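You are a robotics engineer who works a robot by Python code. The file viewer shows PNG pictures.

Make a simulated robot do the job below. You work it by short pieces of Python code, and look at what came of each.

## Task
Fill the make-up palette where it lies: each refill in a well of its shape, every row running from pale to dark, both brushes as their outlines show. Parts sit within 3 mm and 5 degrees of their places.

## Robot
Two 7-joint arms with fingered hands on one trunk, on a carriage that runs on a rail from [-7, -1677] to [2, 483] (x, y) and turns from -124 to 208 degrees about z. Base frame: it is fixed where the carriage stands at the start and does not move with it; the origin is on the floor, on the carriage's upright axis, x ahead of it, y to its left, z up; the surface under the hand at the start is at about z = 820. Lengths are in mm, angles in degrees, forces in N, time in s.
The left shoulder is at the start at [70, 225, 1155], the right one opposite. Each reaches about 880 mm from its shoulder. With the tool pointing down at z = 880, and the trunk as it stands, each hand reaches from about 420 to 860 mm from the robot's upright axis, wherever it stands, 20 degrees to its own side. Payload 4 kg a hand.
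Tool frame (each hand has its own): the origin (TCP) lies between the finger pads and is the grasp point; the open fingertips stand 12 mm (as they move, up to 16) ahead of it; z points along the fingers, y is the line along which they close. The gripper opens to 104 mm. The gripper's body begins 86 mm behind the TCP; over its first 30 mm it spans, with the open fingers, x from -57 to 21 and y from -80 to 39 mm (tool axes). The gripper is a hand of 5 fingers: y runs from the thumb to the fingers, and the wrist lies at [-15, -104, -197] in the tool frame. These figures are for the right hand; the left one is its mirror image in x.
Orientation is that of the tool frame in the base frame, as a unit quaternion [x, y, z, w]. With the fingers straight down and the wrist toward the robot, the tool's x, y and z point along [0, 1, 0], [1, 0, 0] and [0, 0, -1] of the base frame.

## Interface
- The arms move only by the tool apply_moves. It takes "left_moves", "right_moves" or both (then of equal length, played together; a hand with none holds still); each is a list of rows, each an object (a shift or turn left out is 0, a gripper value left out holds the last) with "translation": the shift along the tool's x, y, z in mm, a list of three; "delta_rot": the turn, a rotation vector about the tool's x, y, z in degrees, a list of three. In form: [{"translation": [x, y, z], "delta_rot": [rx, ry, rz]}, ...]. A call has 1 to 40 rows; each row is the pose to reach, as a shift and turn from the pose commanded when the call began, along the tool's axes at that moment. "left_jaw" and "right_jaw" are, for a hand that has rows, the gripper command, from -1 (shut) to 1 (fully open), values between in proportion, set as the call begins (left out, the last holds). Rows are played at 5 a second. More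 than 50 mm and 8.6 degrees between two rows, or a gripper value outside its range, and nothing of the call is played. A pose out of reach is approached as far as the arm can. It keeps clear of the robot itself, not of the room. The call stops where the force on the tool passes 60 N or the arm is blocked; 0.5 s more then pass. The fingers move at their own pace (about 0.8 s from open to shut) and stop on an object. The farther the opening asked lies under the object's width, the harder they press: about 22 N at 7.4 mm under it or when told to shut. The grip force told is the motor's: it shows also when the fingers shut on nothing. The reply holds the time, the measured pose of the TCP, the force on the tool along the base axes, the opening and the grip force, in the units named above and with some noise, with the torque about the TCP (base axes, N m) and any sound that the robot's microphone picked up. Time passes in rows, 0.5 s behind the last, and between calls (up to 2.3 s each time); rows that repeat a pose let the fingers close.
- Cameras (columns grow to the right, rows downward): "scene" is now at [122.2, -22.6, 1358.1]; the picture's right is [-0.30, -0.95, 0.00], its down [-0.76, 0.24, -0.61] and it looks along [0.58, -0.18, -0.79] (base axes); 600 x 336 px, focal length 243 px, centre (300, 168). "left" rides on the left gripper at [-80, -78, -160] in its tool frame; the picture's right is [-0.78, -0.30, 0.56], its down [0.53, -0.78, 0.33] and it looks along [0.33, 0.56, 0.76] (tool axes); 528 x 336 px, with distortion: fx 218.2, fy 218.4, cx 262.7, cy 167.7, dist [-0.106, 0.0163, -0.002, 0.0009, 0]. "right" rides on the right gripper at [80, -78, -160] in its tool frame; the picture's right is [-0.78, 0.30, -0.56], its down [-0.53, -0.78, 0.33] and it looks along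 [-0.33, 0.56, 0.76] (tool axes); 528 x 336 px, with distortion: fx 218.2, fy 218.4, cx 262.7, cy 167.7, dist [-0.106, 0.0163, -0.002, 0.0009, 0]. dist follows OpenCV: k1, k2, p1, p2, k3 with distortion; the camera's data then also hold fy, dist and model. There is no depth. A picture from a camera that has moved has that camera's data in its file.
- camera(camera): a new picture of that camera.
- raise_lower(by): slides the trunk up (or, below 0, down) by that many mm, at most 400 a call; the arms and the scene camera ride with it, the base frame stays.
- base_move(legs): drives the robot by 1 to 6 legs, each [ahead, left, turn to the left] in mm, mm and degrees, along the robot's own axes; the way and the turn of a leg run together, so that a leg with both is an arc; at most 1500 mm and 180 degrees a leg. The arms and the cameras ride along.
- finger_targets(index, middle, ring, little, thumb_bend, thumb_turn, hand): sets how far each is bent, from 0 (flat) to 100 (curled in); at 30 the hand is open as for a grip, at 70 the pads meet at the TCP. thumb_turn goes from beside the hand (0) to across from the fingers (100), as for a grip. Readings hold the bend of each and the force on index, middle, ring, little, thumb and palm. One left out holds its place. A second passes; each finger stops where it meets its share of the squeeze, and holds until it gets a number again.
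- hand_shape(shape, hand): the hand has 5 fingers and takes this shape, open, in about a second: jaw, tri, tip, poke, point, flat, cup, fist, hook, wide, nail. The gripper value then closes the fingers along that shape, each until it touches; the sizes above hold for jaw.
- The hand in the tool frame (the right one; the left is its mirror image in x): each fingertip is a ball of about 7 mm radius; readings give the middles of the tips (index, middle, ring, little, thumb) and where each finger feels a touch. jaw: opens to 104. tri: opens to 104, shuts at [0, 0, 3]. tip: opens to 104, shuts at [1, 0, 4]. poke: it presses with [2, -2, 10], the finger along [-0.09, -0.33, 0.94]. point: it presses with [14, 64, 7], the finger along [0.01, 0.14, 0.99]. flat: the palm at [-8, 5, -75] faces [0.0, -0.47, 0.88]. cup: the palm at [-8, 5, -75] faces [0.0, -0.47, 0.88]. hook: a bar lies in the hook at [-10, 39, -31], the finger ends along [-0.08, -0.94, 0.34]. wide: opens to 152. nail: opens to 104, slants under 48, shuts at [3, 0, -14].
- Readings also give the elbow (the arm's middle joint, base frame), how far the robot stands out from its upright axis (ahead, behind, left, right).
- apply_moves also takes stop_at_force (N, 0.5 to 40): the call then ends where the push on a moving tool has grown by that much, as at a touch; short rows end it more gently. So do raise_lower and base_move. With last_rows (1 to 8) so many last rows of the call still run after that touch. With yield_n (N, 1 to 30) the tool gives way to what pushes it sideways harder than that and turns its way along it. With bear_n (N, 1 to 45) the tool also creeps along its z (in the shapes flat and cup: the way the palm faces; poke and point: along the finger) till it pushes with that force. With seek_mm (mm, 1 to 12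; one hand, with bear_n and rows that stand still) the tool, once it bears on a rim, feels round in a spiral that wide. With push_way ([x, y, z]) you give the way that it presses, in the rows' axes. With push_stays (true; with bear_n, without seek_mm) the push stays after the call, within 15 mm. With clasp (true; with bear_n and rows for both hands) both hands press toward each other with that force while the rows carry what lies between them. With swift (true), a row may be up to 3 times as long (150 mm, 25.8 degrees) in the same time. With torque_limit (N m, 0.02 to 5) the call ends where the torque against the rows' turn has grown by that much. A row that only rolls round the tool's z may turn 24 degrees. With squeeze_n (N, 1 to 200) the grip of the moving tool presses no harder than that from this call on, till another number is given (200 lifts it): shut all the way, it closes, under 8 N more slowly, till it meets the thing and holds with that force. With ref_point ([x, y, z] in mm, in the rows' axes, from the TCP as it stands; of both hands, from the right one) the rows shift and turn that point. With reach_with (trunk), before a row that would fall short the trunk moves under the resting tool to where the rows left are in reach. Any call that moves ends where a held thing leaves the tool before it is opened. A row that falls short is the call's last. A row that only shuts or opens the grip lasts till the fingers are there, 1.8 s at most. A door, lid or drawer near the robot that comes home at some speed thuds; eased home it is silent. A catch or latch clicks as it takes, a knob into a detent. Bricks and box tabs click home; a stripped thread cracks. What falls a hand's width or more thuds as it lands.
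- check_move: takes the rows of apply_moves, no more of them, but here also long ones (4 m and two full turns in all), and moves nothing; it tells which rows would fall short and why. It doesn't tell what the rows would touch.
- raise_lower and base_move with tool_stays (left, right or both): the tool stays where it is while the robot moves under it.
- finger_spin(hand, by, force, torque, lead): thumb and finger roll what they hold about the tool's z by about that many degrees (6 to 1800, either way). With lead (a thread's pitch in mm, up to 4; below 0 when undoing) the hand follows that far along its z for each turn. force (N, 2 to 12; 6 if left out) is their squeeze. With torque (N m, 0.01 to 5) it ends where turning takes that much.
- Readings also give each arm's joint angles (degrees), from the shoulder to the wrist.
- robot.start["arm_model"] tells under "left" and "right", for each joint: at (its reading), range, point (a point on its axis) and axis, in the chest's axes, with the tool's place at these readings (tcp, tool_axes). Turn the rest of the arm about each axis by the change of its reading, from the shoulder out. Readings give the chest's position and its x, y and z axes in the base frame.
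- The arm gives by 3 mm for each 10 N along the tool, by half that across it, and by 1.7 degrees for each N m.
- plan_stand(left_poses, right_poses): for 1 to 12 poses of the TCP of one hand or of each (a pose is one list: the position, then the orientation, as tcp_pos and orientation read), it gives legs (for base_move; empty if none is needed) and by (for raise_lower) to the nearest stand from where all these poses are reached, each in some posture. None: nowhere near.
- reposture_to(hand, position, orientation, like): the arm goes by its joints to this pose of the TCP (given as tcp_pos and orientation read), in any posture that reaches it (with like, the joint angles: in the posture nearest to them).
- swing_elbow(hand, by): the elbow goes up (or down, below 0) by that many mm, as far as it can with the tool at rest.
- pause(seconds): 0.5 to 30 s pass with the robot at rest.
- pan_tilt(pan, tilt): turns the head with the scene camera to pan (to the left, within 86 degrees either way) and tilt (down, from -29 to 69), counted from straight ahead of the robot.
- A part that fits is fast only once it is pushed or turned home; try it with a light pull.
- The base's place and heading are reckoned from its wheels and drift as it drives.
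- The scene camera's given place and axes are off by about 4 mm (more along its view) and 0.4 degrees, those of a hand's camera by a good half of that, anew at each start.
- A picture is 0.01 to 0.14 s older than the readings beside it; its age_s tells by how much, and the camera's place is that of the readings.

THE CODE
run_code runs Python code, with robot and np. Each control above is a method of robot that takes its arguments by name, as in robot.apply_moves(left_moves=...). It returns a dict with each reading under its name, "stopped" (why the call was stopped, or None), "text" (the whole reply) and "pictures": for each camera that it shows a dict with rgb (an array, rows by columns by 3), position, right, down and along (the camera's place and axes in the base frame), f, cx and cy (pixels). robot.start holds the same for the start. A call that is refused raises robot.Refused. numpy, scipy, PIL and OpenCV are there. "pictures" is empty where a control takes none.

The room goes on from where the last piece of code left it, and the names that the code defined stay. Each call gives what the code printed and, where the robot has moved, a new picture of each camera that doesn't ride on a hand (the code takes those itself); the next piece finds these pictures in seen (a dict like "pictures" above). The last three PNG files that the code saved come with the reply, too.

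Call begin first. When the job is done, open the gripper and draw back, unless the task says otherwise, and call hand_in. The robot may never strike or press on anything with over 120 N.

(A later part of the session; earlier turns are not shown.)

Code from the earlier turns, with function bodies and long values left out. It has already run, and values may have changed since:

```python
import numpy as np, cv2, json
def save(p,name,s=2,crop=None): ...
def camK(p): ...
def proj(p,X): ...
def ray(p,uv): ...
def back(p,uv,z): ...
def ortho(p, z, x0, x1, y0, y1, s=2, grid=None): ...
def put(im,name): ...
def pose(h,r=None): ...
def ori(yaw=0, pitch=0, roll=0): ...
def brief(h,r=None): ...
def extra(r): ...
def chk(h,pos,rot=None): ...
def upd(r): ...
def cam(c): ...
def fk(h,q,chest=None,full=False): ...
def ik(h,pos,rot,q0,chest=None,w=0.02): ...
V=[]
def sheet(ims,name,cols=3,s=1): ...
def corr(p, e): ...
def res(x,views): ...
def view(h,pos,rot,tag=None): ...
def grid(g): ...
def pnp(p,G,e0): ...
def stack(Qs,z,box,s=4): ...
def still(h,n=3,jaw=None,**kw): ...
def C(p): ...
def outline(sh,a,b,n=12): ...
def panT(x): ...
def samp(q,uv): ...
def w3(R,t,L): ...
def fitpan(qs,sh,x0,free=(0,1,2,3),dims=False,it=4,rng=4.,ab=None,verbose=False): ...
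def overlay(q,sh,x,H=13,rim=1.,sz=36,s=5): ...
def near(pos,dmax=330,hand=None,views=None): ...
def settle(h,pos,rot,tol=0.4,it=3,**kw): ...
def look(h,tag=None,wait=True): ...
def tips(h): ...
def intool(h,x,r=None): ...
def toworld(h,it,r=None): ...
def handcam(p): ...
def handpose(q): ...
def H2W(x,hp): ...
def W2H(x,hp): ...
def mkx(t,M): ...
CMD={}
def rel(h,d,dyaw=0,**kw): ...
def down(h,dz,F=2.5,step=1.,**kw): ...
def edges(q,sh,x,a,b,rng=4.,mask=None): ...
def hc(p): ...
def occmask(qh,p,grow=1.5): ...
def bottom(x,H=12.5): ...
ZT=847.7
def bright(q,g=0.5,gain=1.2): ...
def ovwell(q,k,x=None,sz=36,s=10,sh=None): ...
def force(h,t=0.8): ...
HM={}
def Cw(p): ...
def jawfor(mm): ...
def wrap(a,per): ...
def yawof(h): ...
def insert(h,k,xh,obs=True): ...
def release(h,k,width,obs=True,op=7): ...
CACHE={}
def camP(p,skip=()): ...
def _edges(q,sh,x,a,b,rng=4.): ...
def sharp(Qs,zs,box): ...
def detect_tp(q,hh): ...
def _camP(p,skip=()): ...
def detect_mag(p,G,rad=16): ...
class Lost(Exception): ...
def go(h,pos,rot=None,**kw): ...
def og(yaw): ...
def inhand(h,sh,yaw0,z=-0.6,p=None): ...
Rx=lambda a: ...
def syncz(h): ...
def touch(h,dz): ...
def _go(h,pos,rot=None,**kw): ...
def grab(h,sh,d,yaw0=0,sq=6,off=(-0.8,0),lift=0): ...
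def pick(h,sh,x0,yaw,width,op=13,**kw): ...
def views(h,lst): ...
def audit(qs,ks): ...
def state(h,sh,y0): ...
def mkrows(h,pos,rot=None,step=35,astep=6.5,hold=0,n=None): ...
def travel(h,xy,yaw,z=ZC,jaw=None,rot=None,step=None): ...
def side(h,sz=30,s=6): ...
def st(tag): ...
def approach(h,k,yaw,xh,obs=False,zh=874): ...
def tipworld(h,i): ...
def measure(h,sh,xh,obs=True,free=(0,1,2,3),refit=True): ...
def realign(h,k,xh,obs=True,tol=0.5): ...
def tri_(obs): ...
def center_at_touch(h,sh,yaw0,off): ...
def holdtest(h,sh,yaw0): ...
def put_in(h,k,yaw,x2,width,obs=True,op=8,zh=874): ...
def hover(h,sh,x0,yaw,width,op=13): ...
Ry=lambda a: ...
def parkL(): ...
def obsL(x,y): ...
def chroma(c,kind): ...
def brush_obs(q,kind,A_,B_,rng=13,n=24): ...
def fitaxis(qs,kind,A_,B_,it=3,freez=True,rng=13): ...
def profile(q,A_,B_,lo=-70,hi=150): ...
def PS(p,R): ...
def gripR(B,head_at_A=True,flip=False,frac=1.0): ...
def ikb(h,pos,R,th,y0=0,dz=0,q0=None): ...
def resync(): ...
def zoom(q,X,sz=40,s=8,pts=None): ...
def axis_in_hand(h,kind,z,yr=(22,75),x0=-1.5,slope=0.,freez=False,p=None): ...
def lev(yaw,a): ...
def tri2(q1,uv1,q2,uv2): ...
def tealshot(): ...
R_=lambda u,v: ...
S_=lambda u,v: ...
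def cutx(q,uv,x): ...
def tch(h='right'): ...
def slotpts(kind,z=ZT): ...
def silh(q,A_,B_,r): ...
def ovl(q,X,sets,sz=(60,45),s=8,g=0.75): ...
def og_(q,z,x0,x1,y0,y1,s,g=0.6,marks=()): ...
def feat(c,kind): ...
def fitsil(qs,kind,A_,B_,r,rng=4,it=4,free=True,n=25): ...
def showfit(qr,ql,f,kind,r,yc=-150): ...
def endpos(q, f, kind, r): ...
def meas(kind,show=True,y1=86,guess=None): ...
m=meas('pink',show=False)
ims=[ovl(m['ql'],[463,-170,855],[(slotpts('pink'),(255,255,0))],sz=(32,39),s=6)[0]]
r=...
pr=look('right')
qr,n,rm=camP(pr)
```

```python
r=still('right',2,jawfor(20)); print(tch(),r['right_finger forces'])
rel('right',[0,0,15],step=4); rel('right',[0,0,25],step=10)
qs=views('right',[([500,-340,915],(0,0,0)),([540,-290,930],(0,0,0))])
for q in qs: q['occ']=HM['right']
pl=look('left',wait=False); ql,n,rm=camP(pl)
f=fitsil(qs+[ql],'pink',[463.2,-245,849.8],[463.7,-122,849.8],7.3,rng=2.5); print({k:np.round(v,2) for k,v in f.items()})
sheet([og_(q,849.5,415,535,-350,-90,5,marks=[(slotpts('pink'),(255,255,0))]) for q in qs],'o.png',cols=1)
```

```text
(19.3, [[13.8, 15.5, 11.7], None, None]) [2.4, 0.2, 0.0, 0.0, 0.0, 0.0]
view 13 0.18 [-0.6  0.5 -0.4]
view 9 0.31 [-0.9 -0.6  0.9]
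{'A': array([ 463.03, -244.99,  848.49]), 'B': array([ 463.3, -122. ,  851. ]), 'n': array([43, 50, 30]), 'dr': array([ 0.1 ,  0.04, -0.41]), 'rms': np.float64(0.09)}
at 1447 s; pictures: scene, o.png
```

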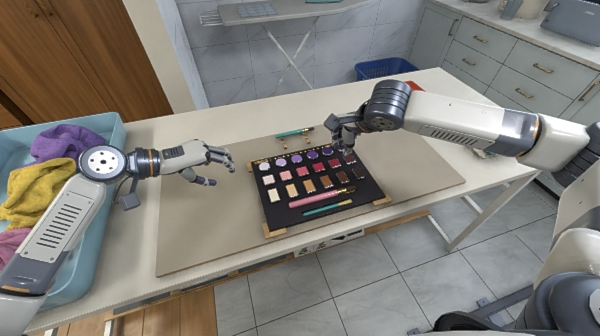

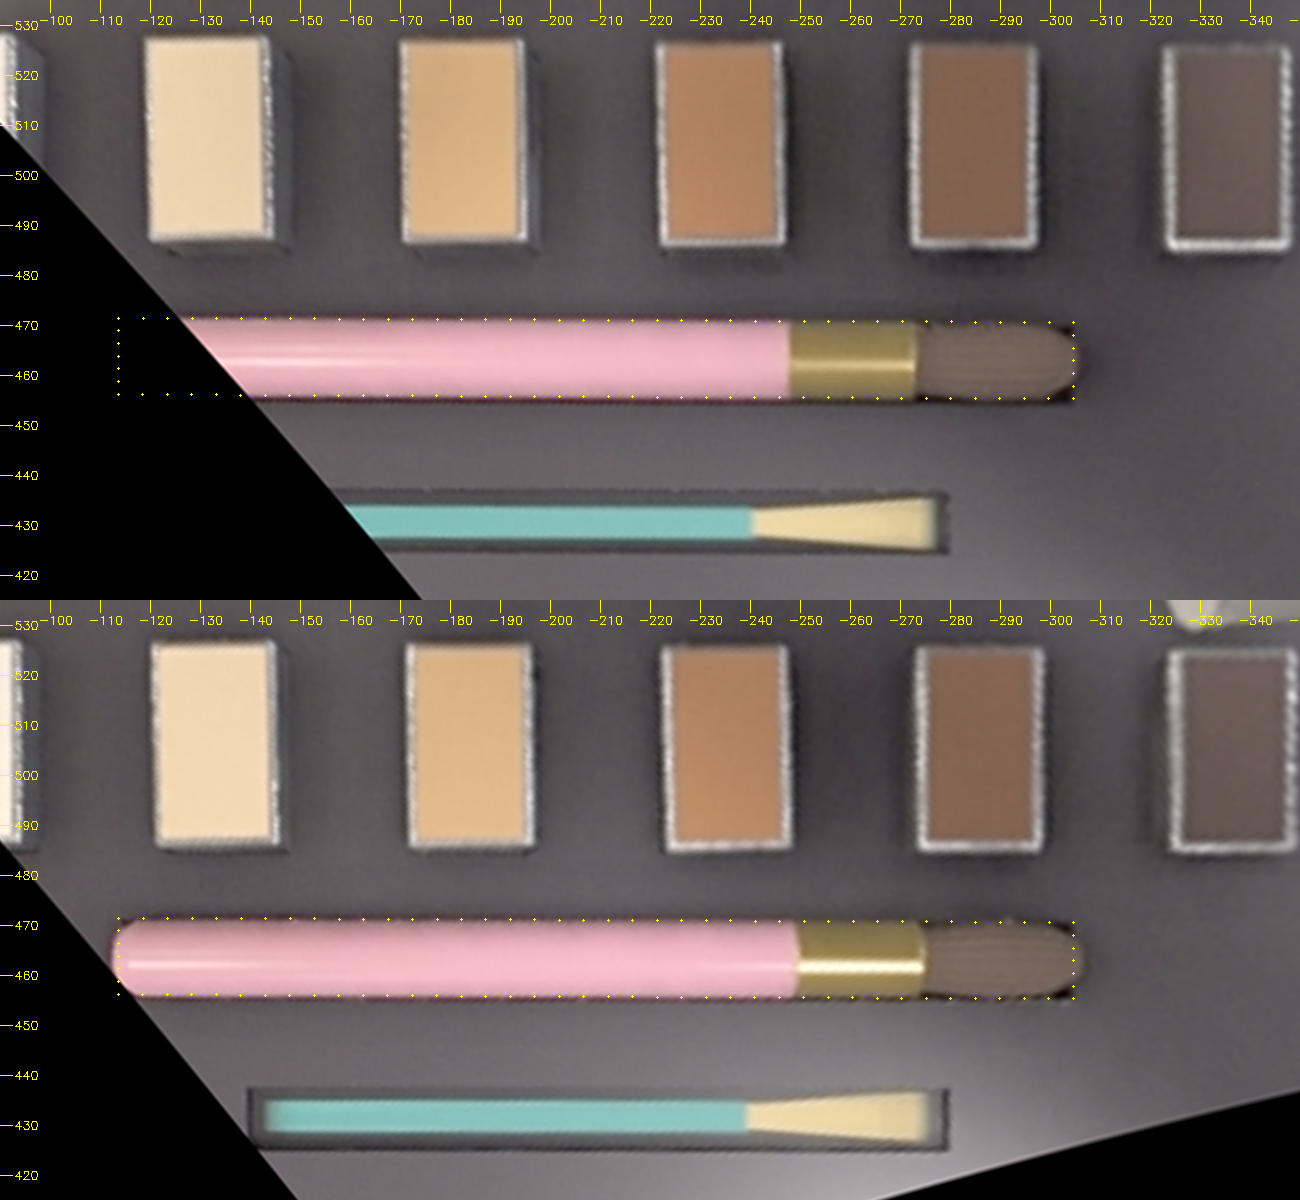

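```python
go('right',[743.5,-220.5,900],ori(0),jaw=jawfor(25),step=25)
go('right',[743.5,-220.5,862],ori(0),step=10,hold=1)
f,qh=axis_in_hand('right','teal',-18,yr=(20,62),x0=-1.5)
q=Cw(V[-1]); put(og_(q,843.8,715,775,-300,-140,6),'o.png')
dx=f['x0']+1.0
if abs(dx)>0.7: rel('right',[dx,0,0],hold=1)
r=touch('right',24); print(r['right_tcp_pos'],tips('right'))
f,qh=axis_in_hand('right','teal',-0.3,yr=(20,62),x0=-1.5)
r=rel('right',[0,0,4.2],n=3,hold=2); print(r['right_tcp_pos'])
f,qh=axis_in_hand('right','teal',-2.5,yr=(20,62),x0=-1.5)
save(V[-1],'r.png',s=3,crop=(120,90,380,300))
```

```text
axis x0 2.3 yaw -0.3 width 11.8 n [24] rms 0.01
[746.0, -220.5, 845.0] tips [[9.2, 18.8, 3.4], [-9.5, 19.7, 4.0], [0.2, -20.2, 2.7]] ff [0.0, 0.0, 0.0, 0.0, 2.0, 0.0] touch [None, None, None, None, [2.2, -23.2, 11.8]]
  axis x0 -1.2 yaw -0.3 width 11.7 n [24] rms 0.03
[745.1, -219.9, 846.9]
  axis x0 -1.3 yaw -0.4 width 11.7 n [24] rms 0.01
at 1459 s; pictures: scene, o.png, r.png
```

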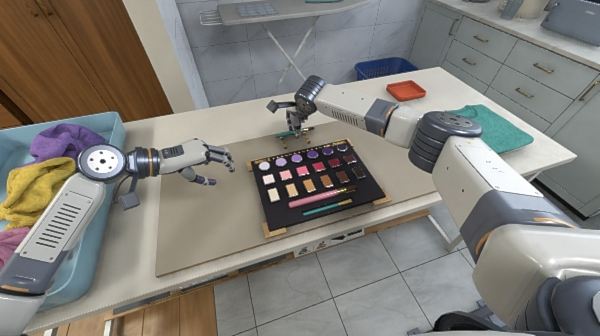

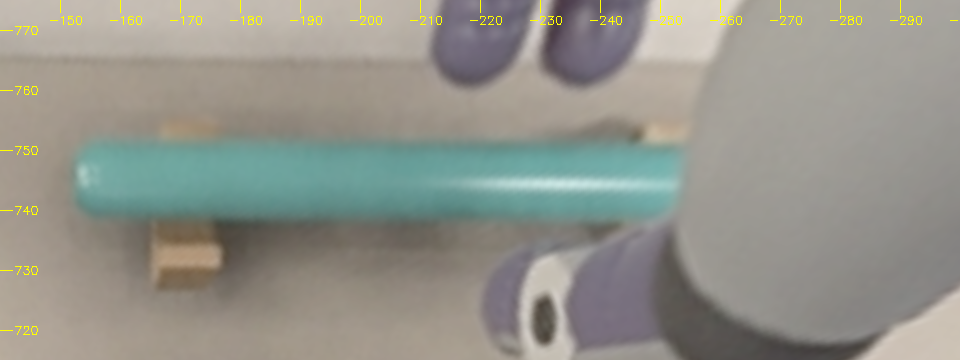

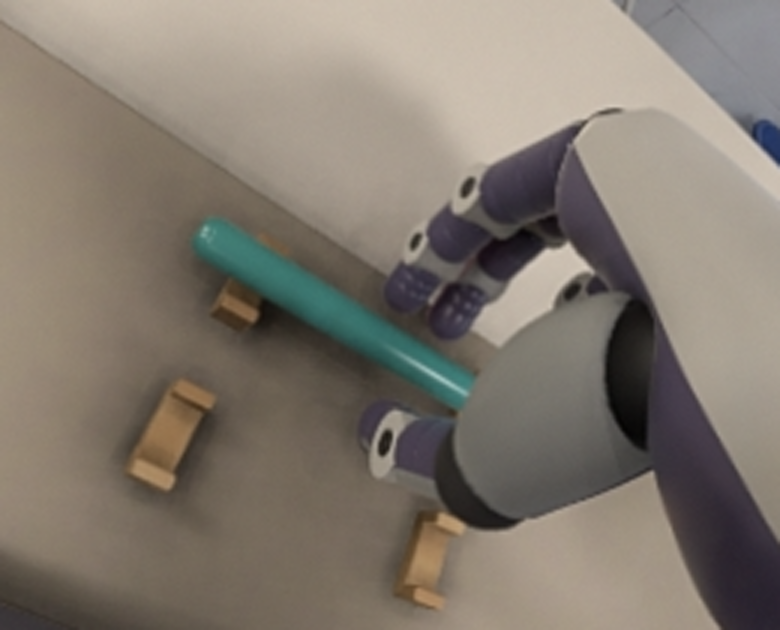

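```python
r=rel('right',[0,0,0.8],n=1,hold=2); print(r['right_tcp_pos'])
r=still('right',8,-1,squeeze_n=8); print(r['right_opening'],r['right_grasp_force'],r['right_ft_force'],r['right_tcp_pos'])
T=[]
for i in range(4):
    r=upd(robot.pause(seconds=0.5)); T.append(tch()[1])
print(r['right_opening'],np.mean(T,0).round(1).tolist(),tips('right')[:110])
f,qh=axis_in_hand('right','teal',-2.5,yr=(20,62),x0=-1.5)
```

```text
[745.3, -220.2, 848.4]
8.0 7.9 [0.3, 0.3, 0.4] [745.4, -220.3, 848.3]
8.0 [[8.8, 5.0, 3.9], [-8.7, 5.0, 4.3], [-0.0, -6.8, 3.5]] tips [[9.2, 10.3, 3.5], [-8.7, 10.2, 4.0], [-0.3, -11.9, 2.6]] ff [3.5, 3.7, 0.1, 0.0, 7.2, 0.0] touch [[8.1, 
  axis x0 -3.2 yaw -0.6 width 11.8 n [24] rms 0.00
at 1465 s; pictures: scene
```

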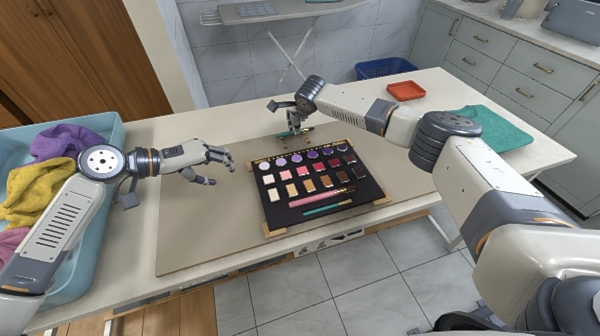

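```python
still('right',3,jawfor(20))
r=rel('right',[0,0,-1.4],n=2,hold=2); print(r['right_tcp_pos'])
r=still('right',7,-1,squeeze_n=8); print(r['right_opening'],r['right_grasp_force'],r['right_ft_force'],r['right_tcp_pos'])
def tavg(n=4):
    T=[];P=[]
    for i in range(n):
        r=upd(robot.pause(seconds=0.5)); T.append(tch()[1]); P.append([r['right_fingertips'][j] for j in (0,1,4)])
    print('open',r['right_opening'],'touch',np.mean(T,0).round(1).tolist(),'tips',np.mean(P,0).round(1).tolist())
tavg()
f,qh=axis_in_hand('right','teal',-2.5,yr=(20,62),x0=-1.5)
```

```text
[745.4, -220.8, 847.5]
9.0 8.1 [0.4, 0.3, -0.2] [745.4, -220.8, 847.5]
open 9.0 touch [[9.2, 5.0, 3.3], [-9.2, 4.8, 2.8], [0.0, -7.2, 3.1]] tips [[8.9, 10.4, 3.4], [-8.7, 10.2, 4.2], [0.3, -12.3, 3.4]]
  axis x0 -2.3 yaw -0.2 width 11.9 n [24] rms 0.02
at 1473 s; pictures: scene
```

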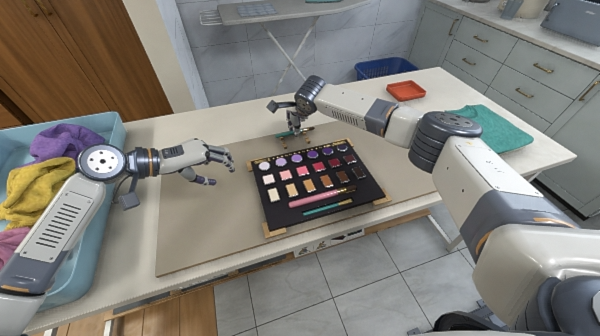

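```python
rel('right',[0,0,8],n=4,hold=1); tavg(3)
f,qh=axis_in_hand('right','teal',-3,yr=(20,62),x0=-1.5)
rel('right',[0,10,4],n=2); rel('right',[0,-10,-3],n=2,hold=1); tavg(3)
f,qh=axis_in_hand('right','teal',-3,yr=(20,62),x0=-1.5)
```

```text
open 8.4 touch [[8.7, 5.0, 3.0], [-8.9, 5.2, 3.4], [-0.8, -6.1, 3.0]] tips [[8.9, 10.4, 3.4], [-8.8, 10.3, 4.2], [-0.2, -12.2, 3.2]]
  axis x0 -2.1 yaw 0.7 width 11.6 n [24] rms 0.05
open 8.4 touch [[8.9, 4.5, 2.8], [-9.1, 4.8, 2.9], [-1.5, -6.0, 2.9]] tips [[8.9, 10.4, 3.4], [-8.9, 10.6, 4.2], [-1.2, -12.0, 2.8]]
  axis x0 -1.7 yaw -0.2 width 11.6 n [24] rms 0.09
at 1479 s; pictures: scene
```

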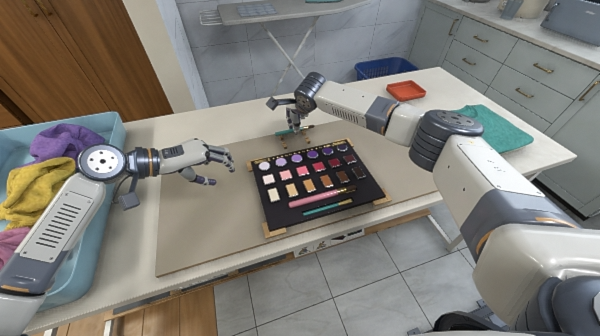

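```python
rel('right',[0,0,20],n=4,hold=0)
go('left',[530,20,925],ori(-80,-30),step=25,hold=0)
for x in (640,540,433):
    go('right',[x,-210,876],ori(0),step=10,hold=1); o,t=tch(); print(x,o,t)
    assert o>6.5
INH=[np.array([-1.5,18,-3.5]),np.array([-1.5,61,-3.5])]
m=meas('teal')
```

```text
640 8.5 [[8.7, 5.1, 2.9], [-9.3, 6.0, 3.8], [-1.5, -5.9, 2.8]]
540 9.4 [[9.2, 5.4, 2.8], [-8.7, 6.5, 2.5], [0.2, -5.6, 3.6]]
433 9.4 [[10.1, 4.5, 2.5], [-9.2, 5.8, 2.9], [-0.3, -5.5, 3.0]]
pnp 10 0.14 10 0.19 hand [ 432.3 -209.5  875.8] | mid [ 432.3 -209.2  869.3] end [ 430.8 -140.5  872.7] yaw 1.25 tilt 2.8 [50, 40] [ 0.17 -1.28] 0.08 inhand [-0.4 18.  -5.5] [-1.4 61.  -3.1] (9.4, [[9.2, 5.5, 3.2], [-9.2, 5.9, 2.8], [0.5, -5.8, 2.9]])
at 1491 s; pictures: scene, u.png
```

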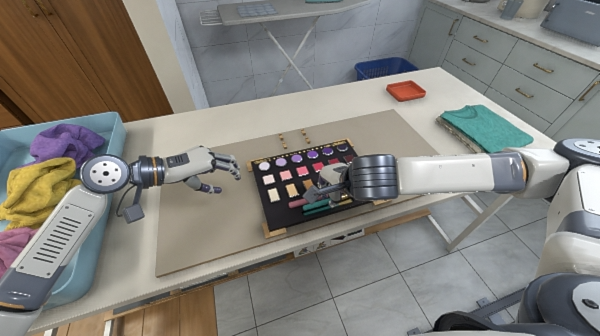

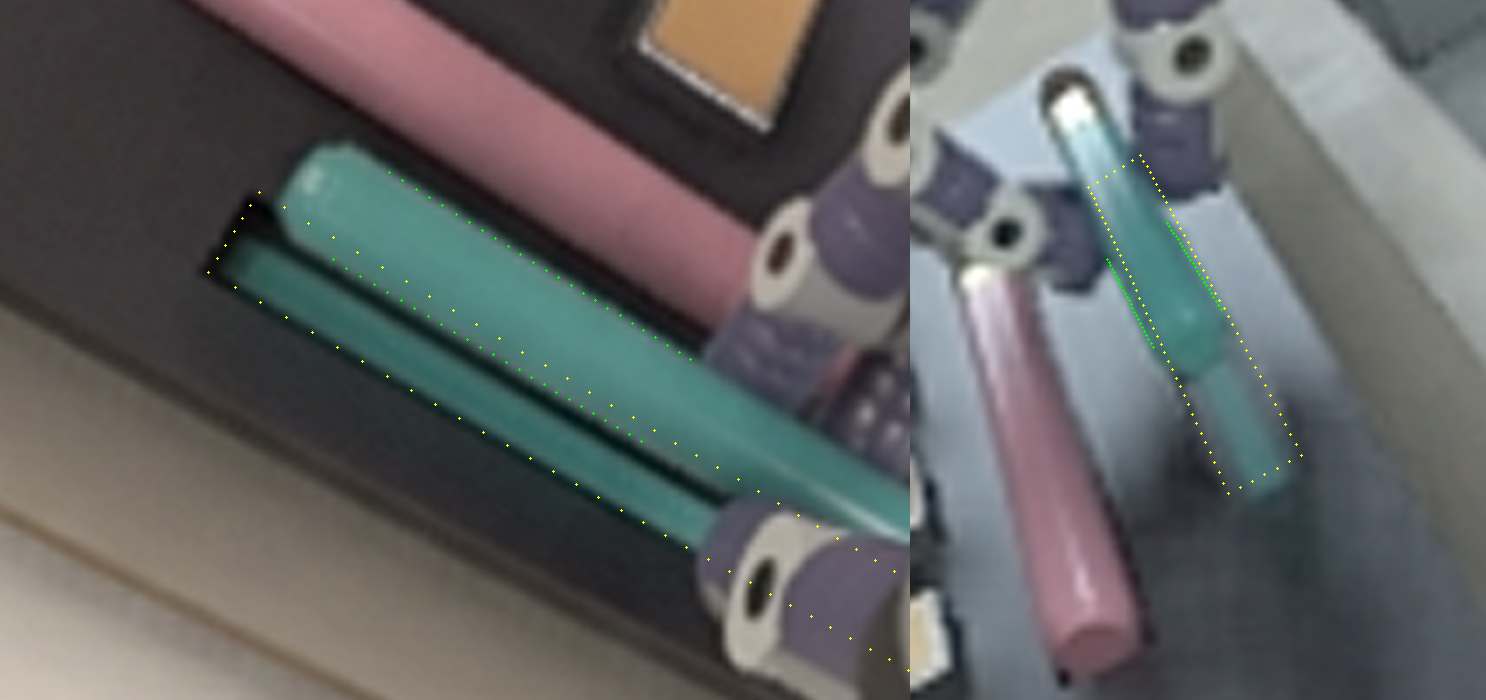

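```python
p0=CMD['right'][0]
go('right',[p0[0]-0.5,p0[1]+1.2,868],lev(-0.8,-7),n=9,hold=2)
INH=[np.array([-0.5,18,-3.8]),np.array([-1.2,61,-3.2])]
m=meas('teal')
put(og_(m['qr'],ZT,415,465,-200,-125,14,marks=[(slotpts('teal'),(255,255,0))]),'o.png')
```

```text
pnp 10 0.14 11 0.21 hand [ 432.  -208.1  867.6] | mid [ 433.5 -209.2  859.5] end [ 429.5 -140.   858.4] yaw 3.34 tilt -0.9 [46, 39] [-0.36 -0.06] 0.11 inhand [ 0.2 18.1 -6.1] [-3.  60.9 -1.3] (10.0, [[8.5, 5.2, 3.2], [-9.9, 5.4, 3.6], [0.4, -5.9, 2.8]])
at 1494 s; pictures: scene, u.png, o.png
```

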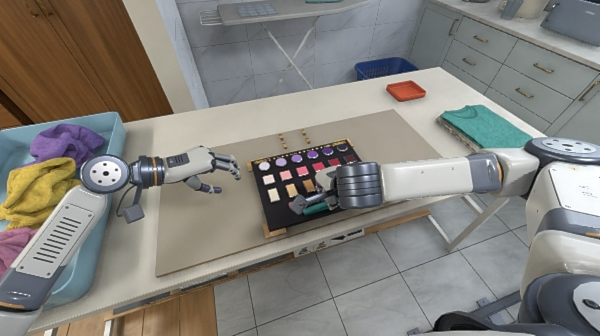

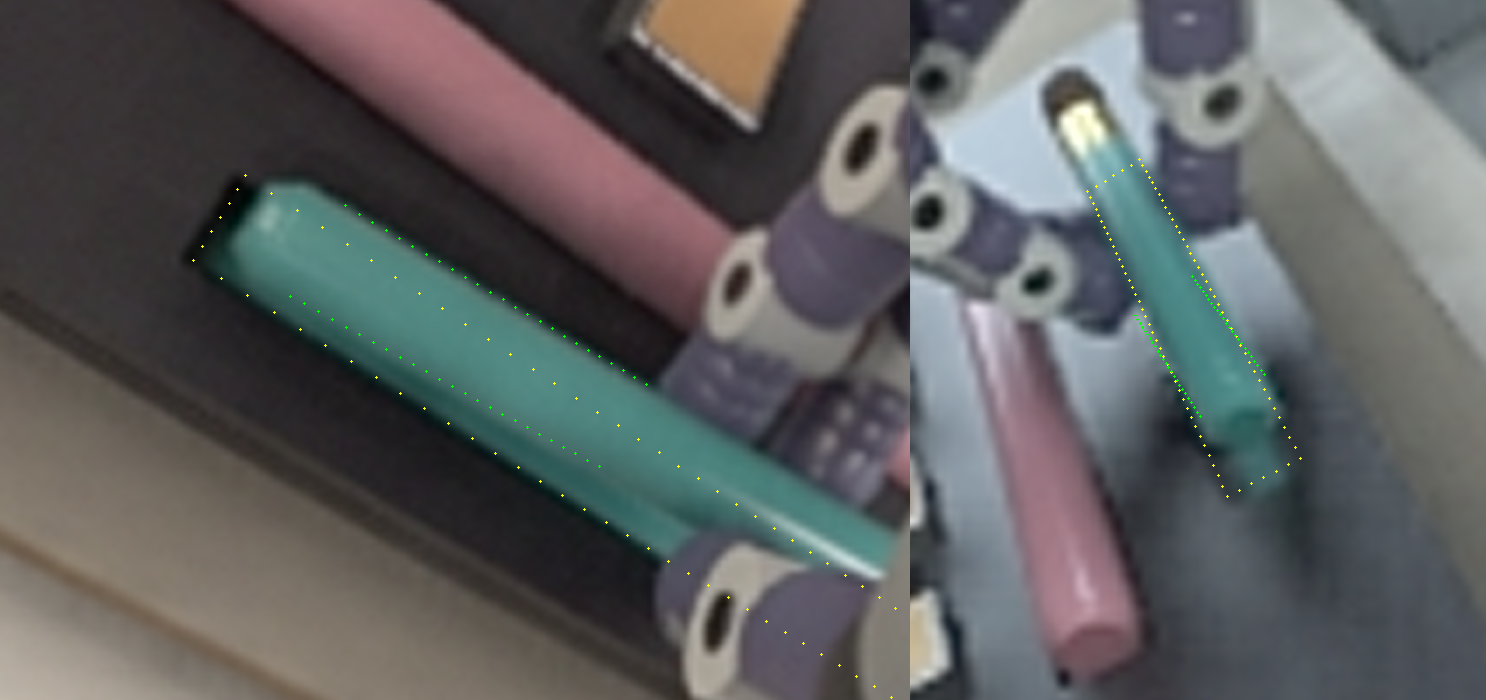

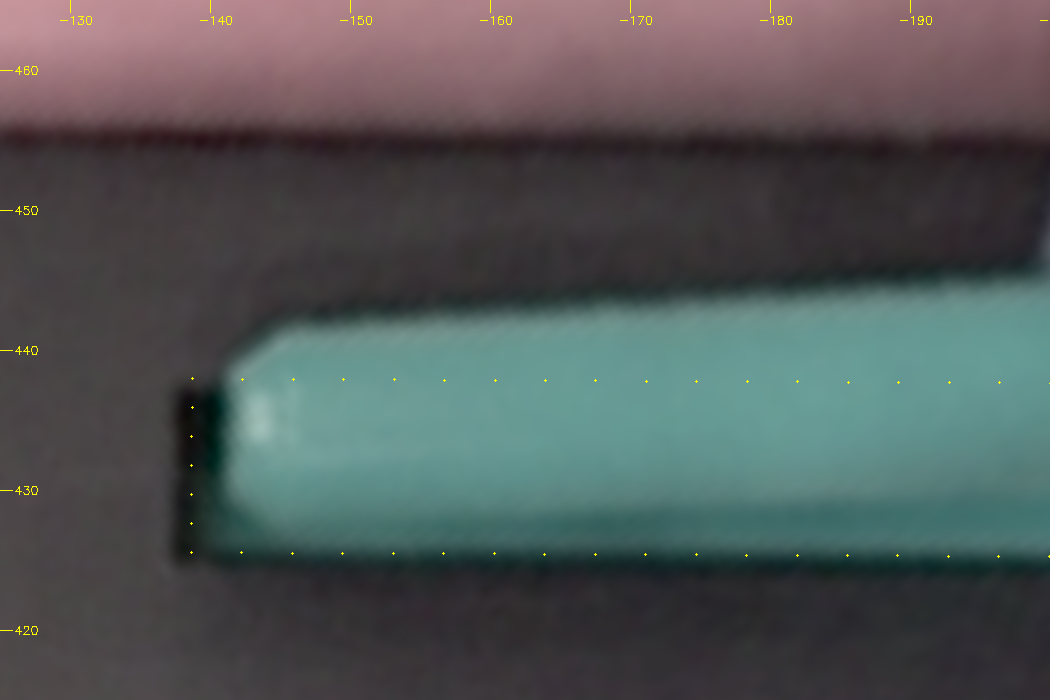

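```python
r=down('right',5,2.0,step=0.7); print(r['stopped'],force('right'),r['right_tcp_pos'])
m=meas('teal')
put(og_(m['qr'],ZT,415,465,-200,-125,14,marks=[(slotpts('teal'),(255,255,0))]),'o.png'); print(m['qr']['position'].round(0),tips('right'))
```

```text
None [ 0.3 -0.4 -0.1] [433.2, -209.9, 861.2]
pnp 10 0.16 10 0.22 hand [ 431.9 -208.3  862.1] | mid [ 430.2 -209.2  858.3] end [ 430.3 -140.3  849.9] yaw -0.10 tilt -6.9 [45, 48] [0.29 0.17] 0.25 inhand [-1.9 18.  -3.8] [-2.6 61.  -3.4] (10.0, [[9.2, 4.7, 3.1], [-8.6, 4.8, 2.5], [0.2, -6.4, 2.8]])
[ 357. -110. 1008.] tips [[8.9, 10.4, 3.4], [-8.9, 10.6, 4.2], [0.1, -12.1, 1.8]] ff [4.0, 3.4, 0.1, 0.0, 7.4, 0.0] touch [[9.2, 4.7, 3.1], [-8.6, 4.8, 2.5], None, None, [0.2, -6.4, 2.8]]
at 1497 s; pictures: scene, u.png, o.png
```

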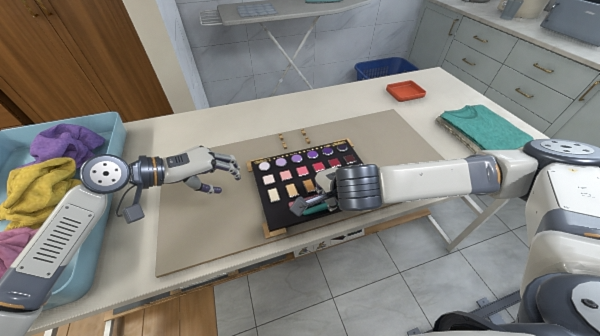

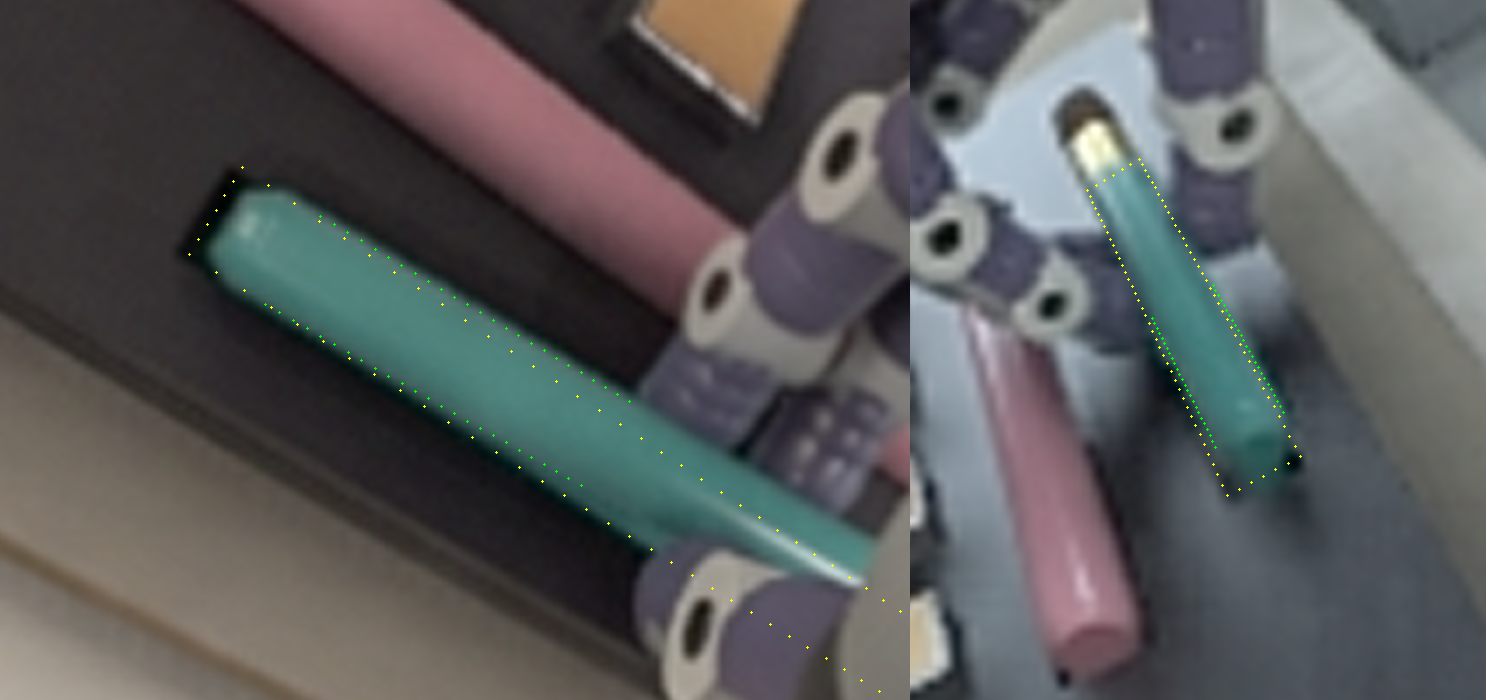

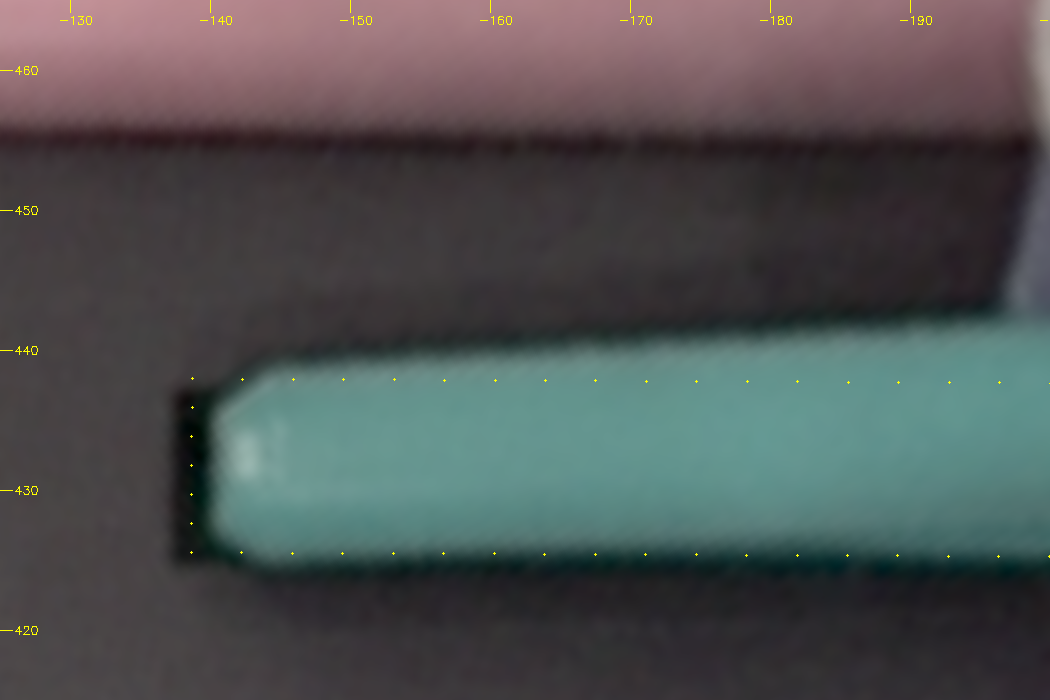

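```python
r=rel('right',[0.3,1.7,0],n=4,stop_at_force=1.8); print(r['stopped'],force('right'))
r=down('right',1.5,2.0,step=0.5); print(r['stopped'],force('right'),r['right_tcp_pos'])
m=meas('teal')
put(og_(m['qr'],ZT,415,465,-200,-125,14,marks=[(slotpts('teal'),(255,255,0))]),'o.png'); print(tips('right'))
```

```text
None [-0.2  0.1 -0.8]
None [0.6 0.  0.1] [433.4, -208.5, 860.7]
pnp 10 0.16 11 0.19 hand [ 432.5 -206.3  862. ] | mid [ 431.7 -209.2  855. ] end [ 431.6 -138.5  848.8] yaw 0.12 tilt -5.0 [41, 50] [0.8 0.1] 0.18 inhand [-1.1 18.  -6.5] [-1.9 61.  -4.6] (9.8, [[9.4, 4.2, 3.7], [-9.1, 5.6, 3.5], [-0.4, -7.4, 3.1]])
tips [[8.9, 10.4, 3.4], [-9.3, 9.5, 4.3], [0.1, -12.1, 1.8]] ff [3.9, 3.1, 0.1, 0.0, 7.1, 0.1] touch [[9.4, 4.2, 3.7], [-9.1, 5.6, 3.5], None, None, [-0.4, -7.4, 3.1]]
at 1501 s; pictures: scene, u.png, o.png
```

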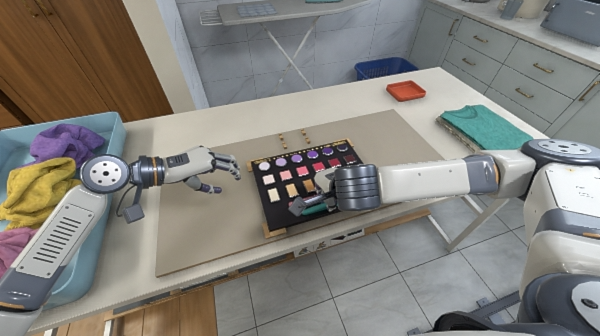

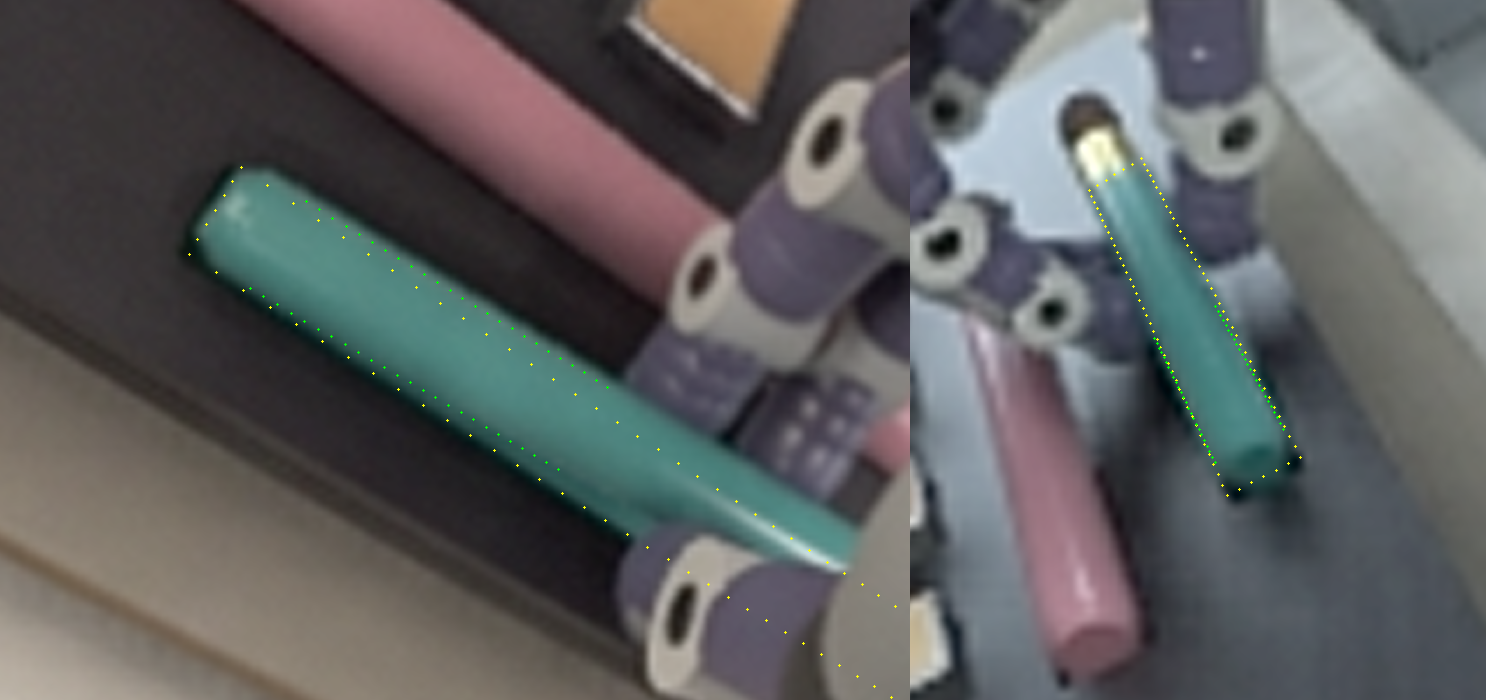

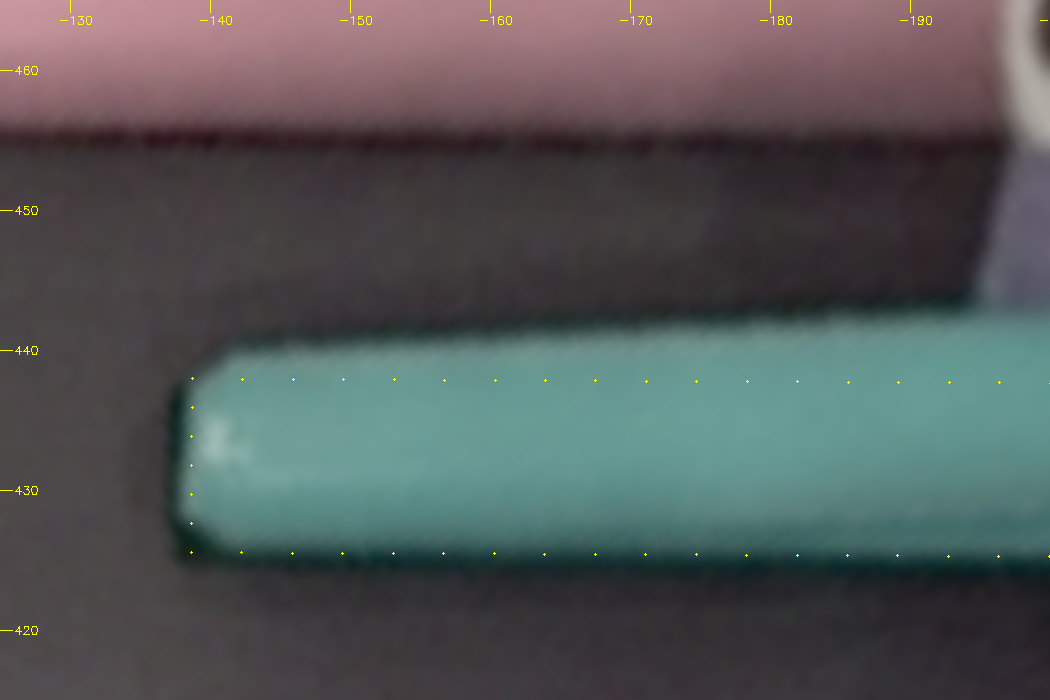

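```python
r=rel('right',[-0.3,-0.6,-0.5],n=2,stop_at_force=2.0); print(r['stopped'],force('right'))
m=meas('teal',show=False)
o1=og_(m['qr'],ZT,415,465,-200,-125,9,marks=[(slotpts('teal'),(255,255,0))])
ims=[ovl(m['ql'],[431,-170,855],[(slotpts('teal'),(255,255,0))],sz=(32,39),s=6)[0]]
for op in (13,16.5):
    r=still('right',3,jawfor(op)); print(op,r['stopped'],tch())
    pl=look('left',wait=False); q=dict(m['ql']); q['rgb']=pl['rgb']
    ims.append(ovl(q,[431,-170,855],[(slotpts('teal'),(255,255,0))],sz=(32,39),s=6)[0])
sheet(ims,'u.png',cols=3)
pr=look('right'); qr,n,rm=camP(pr)
sheet([o1,og_(qr,ZT,415,465,-200,-125,9,marks=[(slotpts('teal'),(255,255,0))])],'o.png',cols=2)
```

```text
None [ 0.2 -0.5 -0.3]
pnp 10 0.16 10 0.19 hand [ 431.8 -207.1  861.1] | mid [ 430.4 -209.2  856.4] end [ 430.3 -139.4  848. ] yaw 0.14 tilt -6.9 [48, 48] [0.26 0.16] 0.17 inhand [-1.7 18.  -4.8] [-2.6 61.  -4.4] (9.6, [[9.0, 5.1, 3.3], [-8.9, 5.6, 2.9], [-1.2, -6.8, 3.0]])
13 None (12.0, [[12.0, 9.9, 9.0], None, None])
16.5 None (14.7, [None, None, None])
at 1505 s; pictures: scene, u.png, o.png
```

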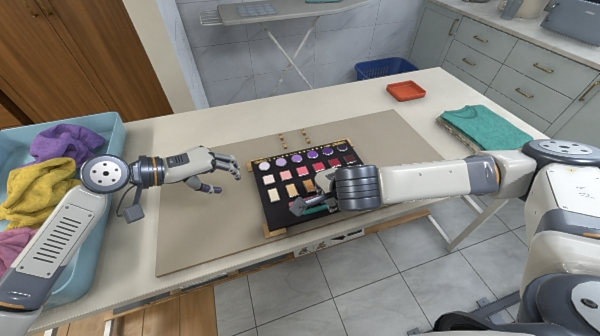

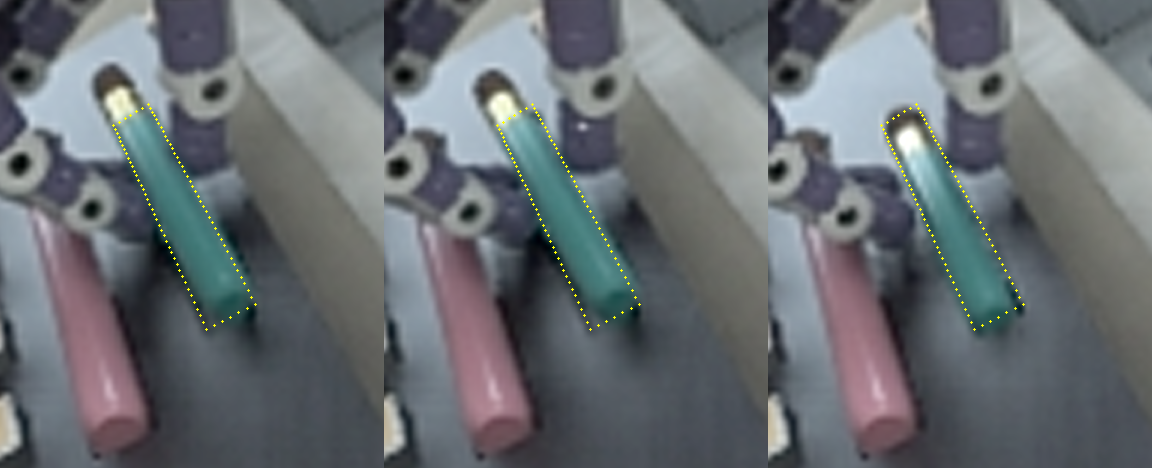

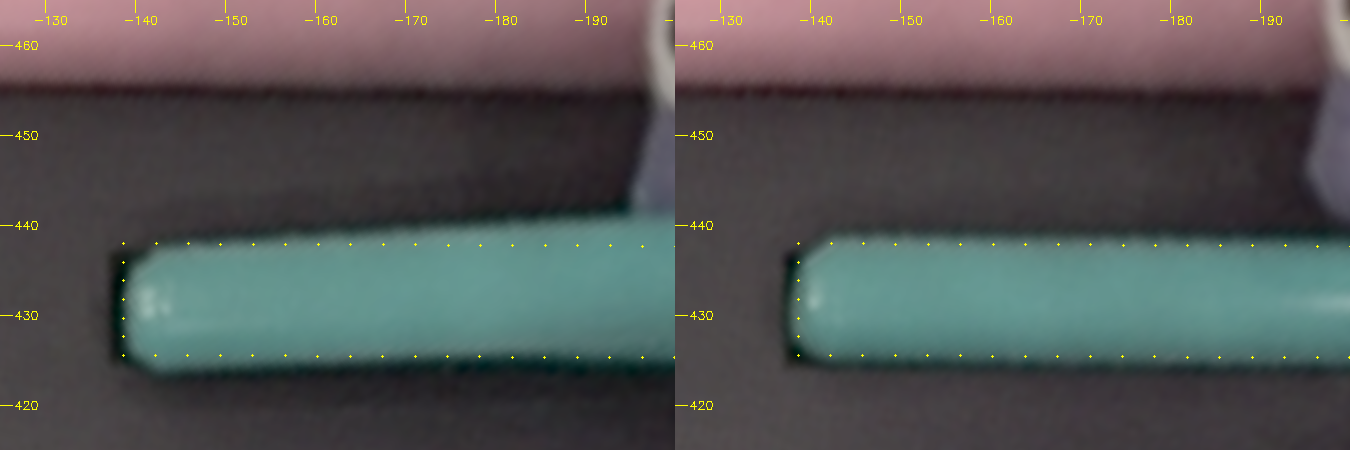

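```python
rel('right',[0,0,15],step=4); rel('right',[0,0,30],step=10)
CACHE.clear()
qs=views('right',[([440,-270,915],(0,0,0)),([470,-350,915],(0,0,0)),([530,-290,925],(0,0,0)),([600,-300,935],(0,0,0)),([560,-400,930],(0,0,0)),([640,-400,930],(0,0,0)),([600,-200,925],(0,0,0))])
save(qs[3],'r.png',s=2)
fp=fitsil(qs[:4],'pink',[463.2,-245,849.8],[463.7,-122,849.8],7.3,rng=2.5); print({k:np.round(v,2) for k,v in fp.items()})
ft=fitsil(qs[:4],'teal',[431.3,-234,848.3],[431.7,-146,848.3],5.8,rng=2.5); print({k:np.round(v,2) for k,v in ft.items()})
mk=[(slotpts('pink'),(255,255,0)),(slotpts('teal'),(255,255,0))]
sheet([og_(qs[i],849,415,480,-320,-100,6,marks=mk) for i in (0,1,2)],'o.png',cols=1)
```

```text
view 13 0.14 [ 0.2  2.  -0.2]
right t=1510 pos [ 469.6 -352.8  911.7] yaw 0.0 zax [ 0.006 -0.003 -1.   ] F [-0.3, -0.5, 0.9] open 18.0 gf 0.1 stop=None err 4.3 []
view 15 0.15 [0.4 0.3 1.7]
view 11 0.17 [ 0.5 -0.4  1.4]
view 9 0.12 [0.9 0.4 0.8]
view 12 0.11 [-1.7  0.2  0.9]
view 5 0.09 [0.2 0.1 0.7]
view 5 0.08 [0.1 0.4 1.8]
{'A': array([ 463.16, -245.  ,  849.91]), 'B': array([ 463.54, -122.  ,  850.72]), 'n': array([50, 48, 50, 21]), 'dr': array([ 0.02,  0.09,  0.03, -0.05]), 'rms': np.float64(0.08)}
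{'A': array([ 430.99, -234.  ,  849.12]), 'B': array([ 431.55, -146.  ,  849.73]), 'n': array([50, 46, 50,  0]), 'dr': array([-0.02, -0.02, -0.21,  0.  ]), 'rms': np.float64(0.13)}
at 1521 s; pictures: scene, r.png, o.png
```

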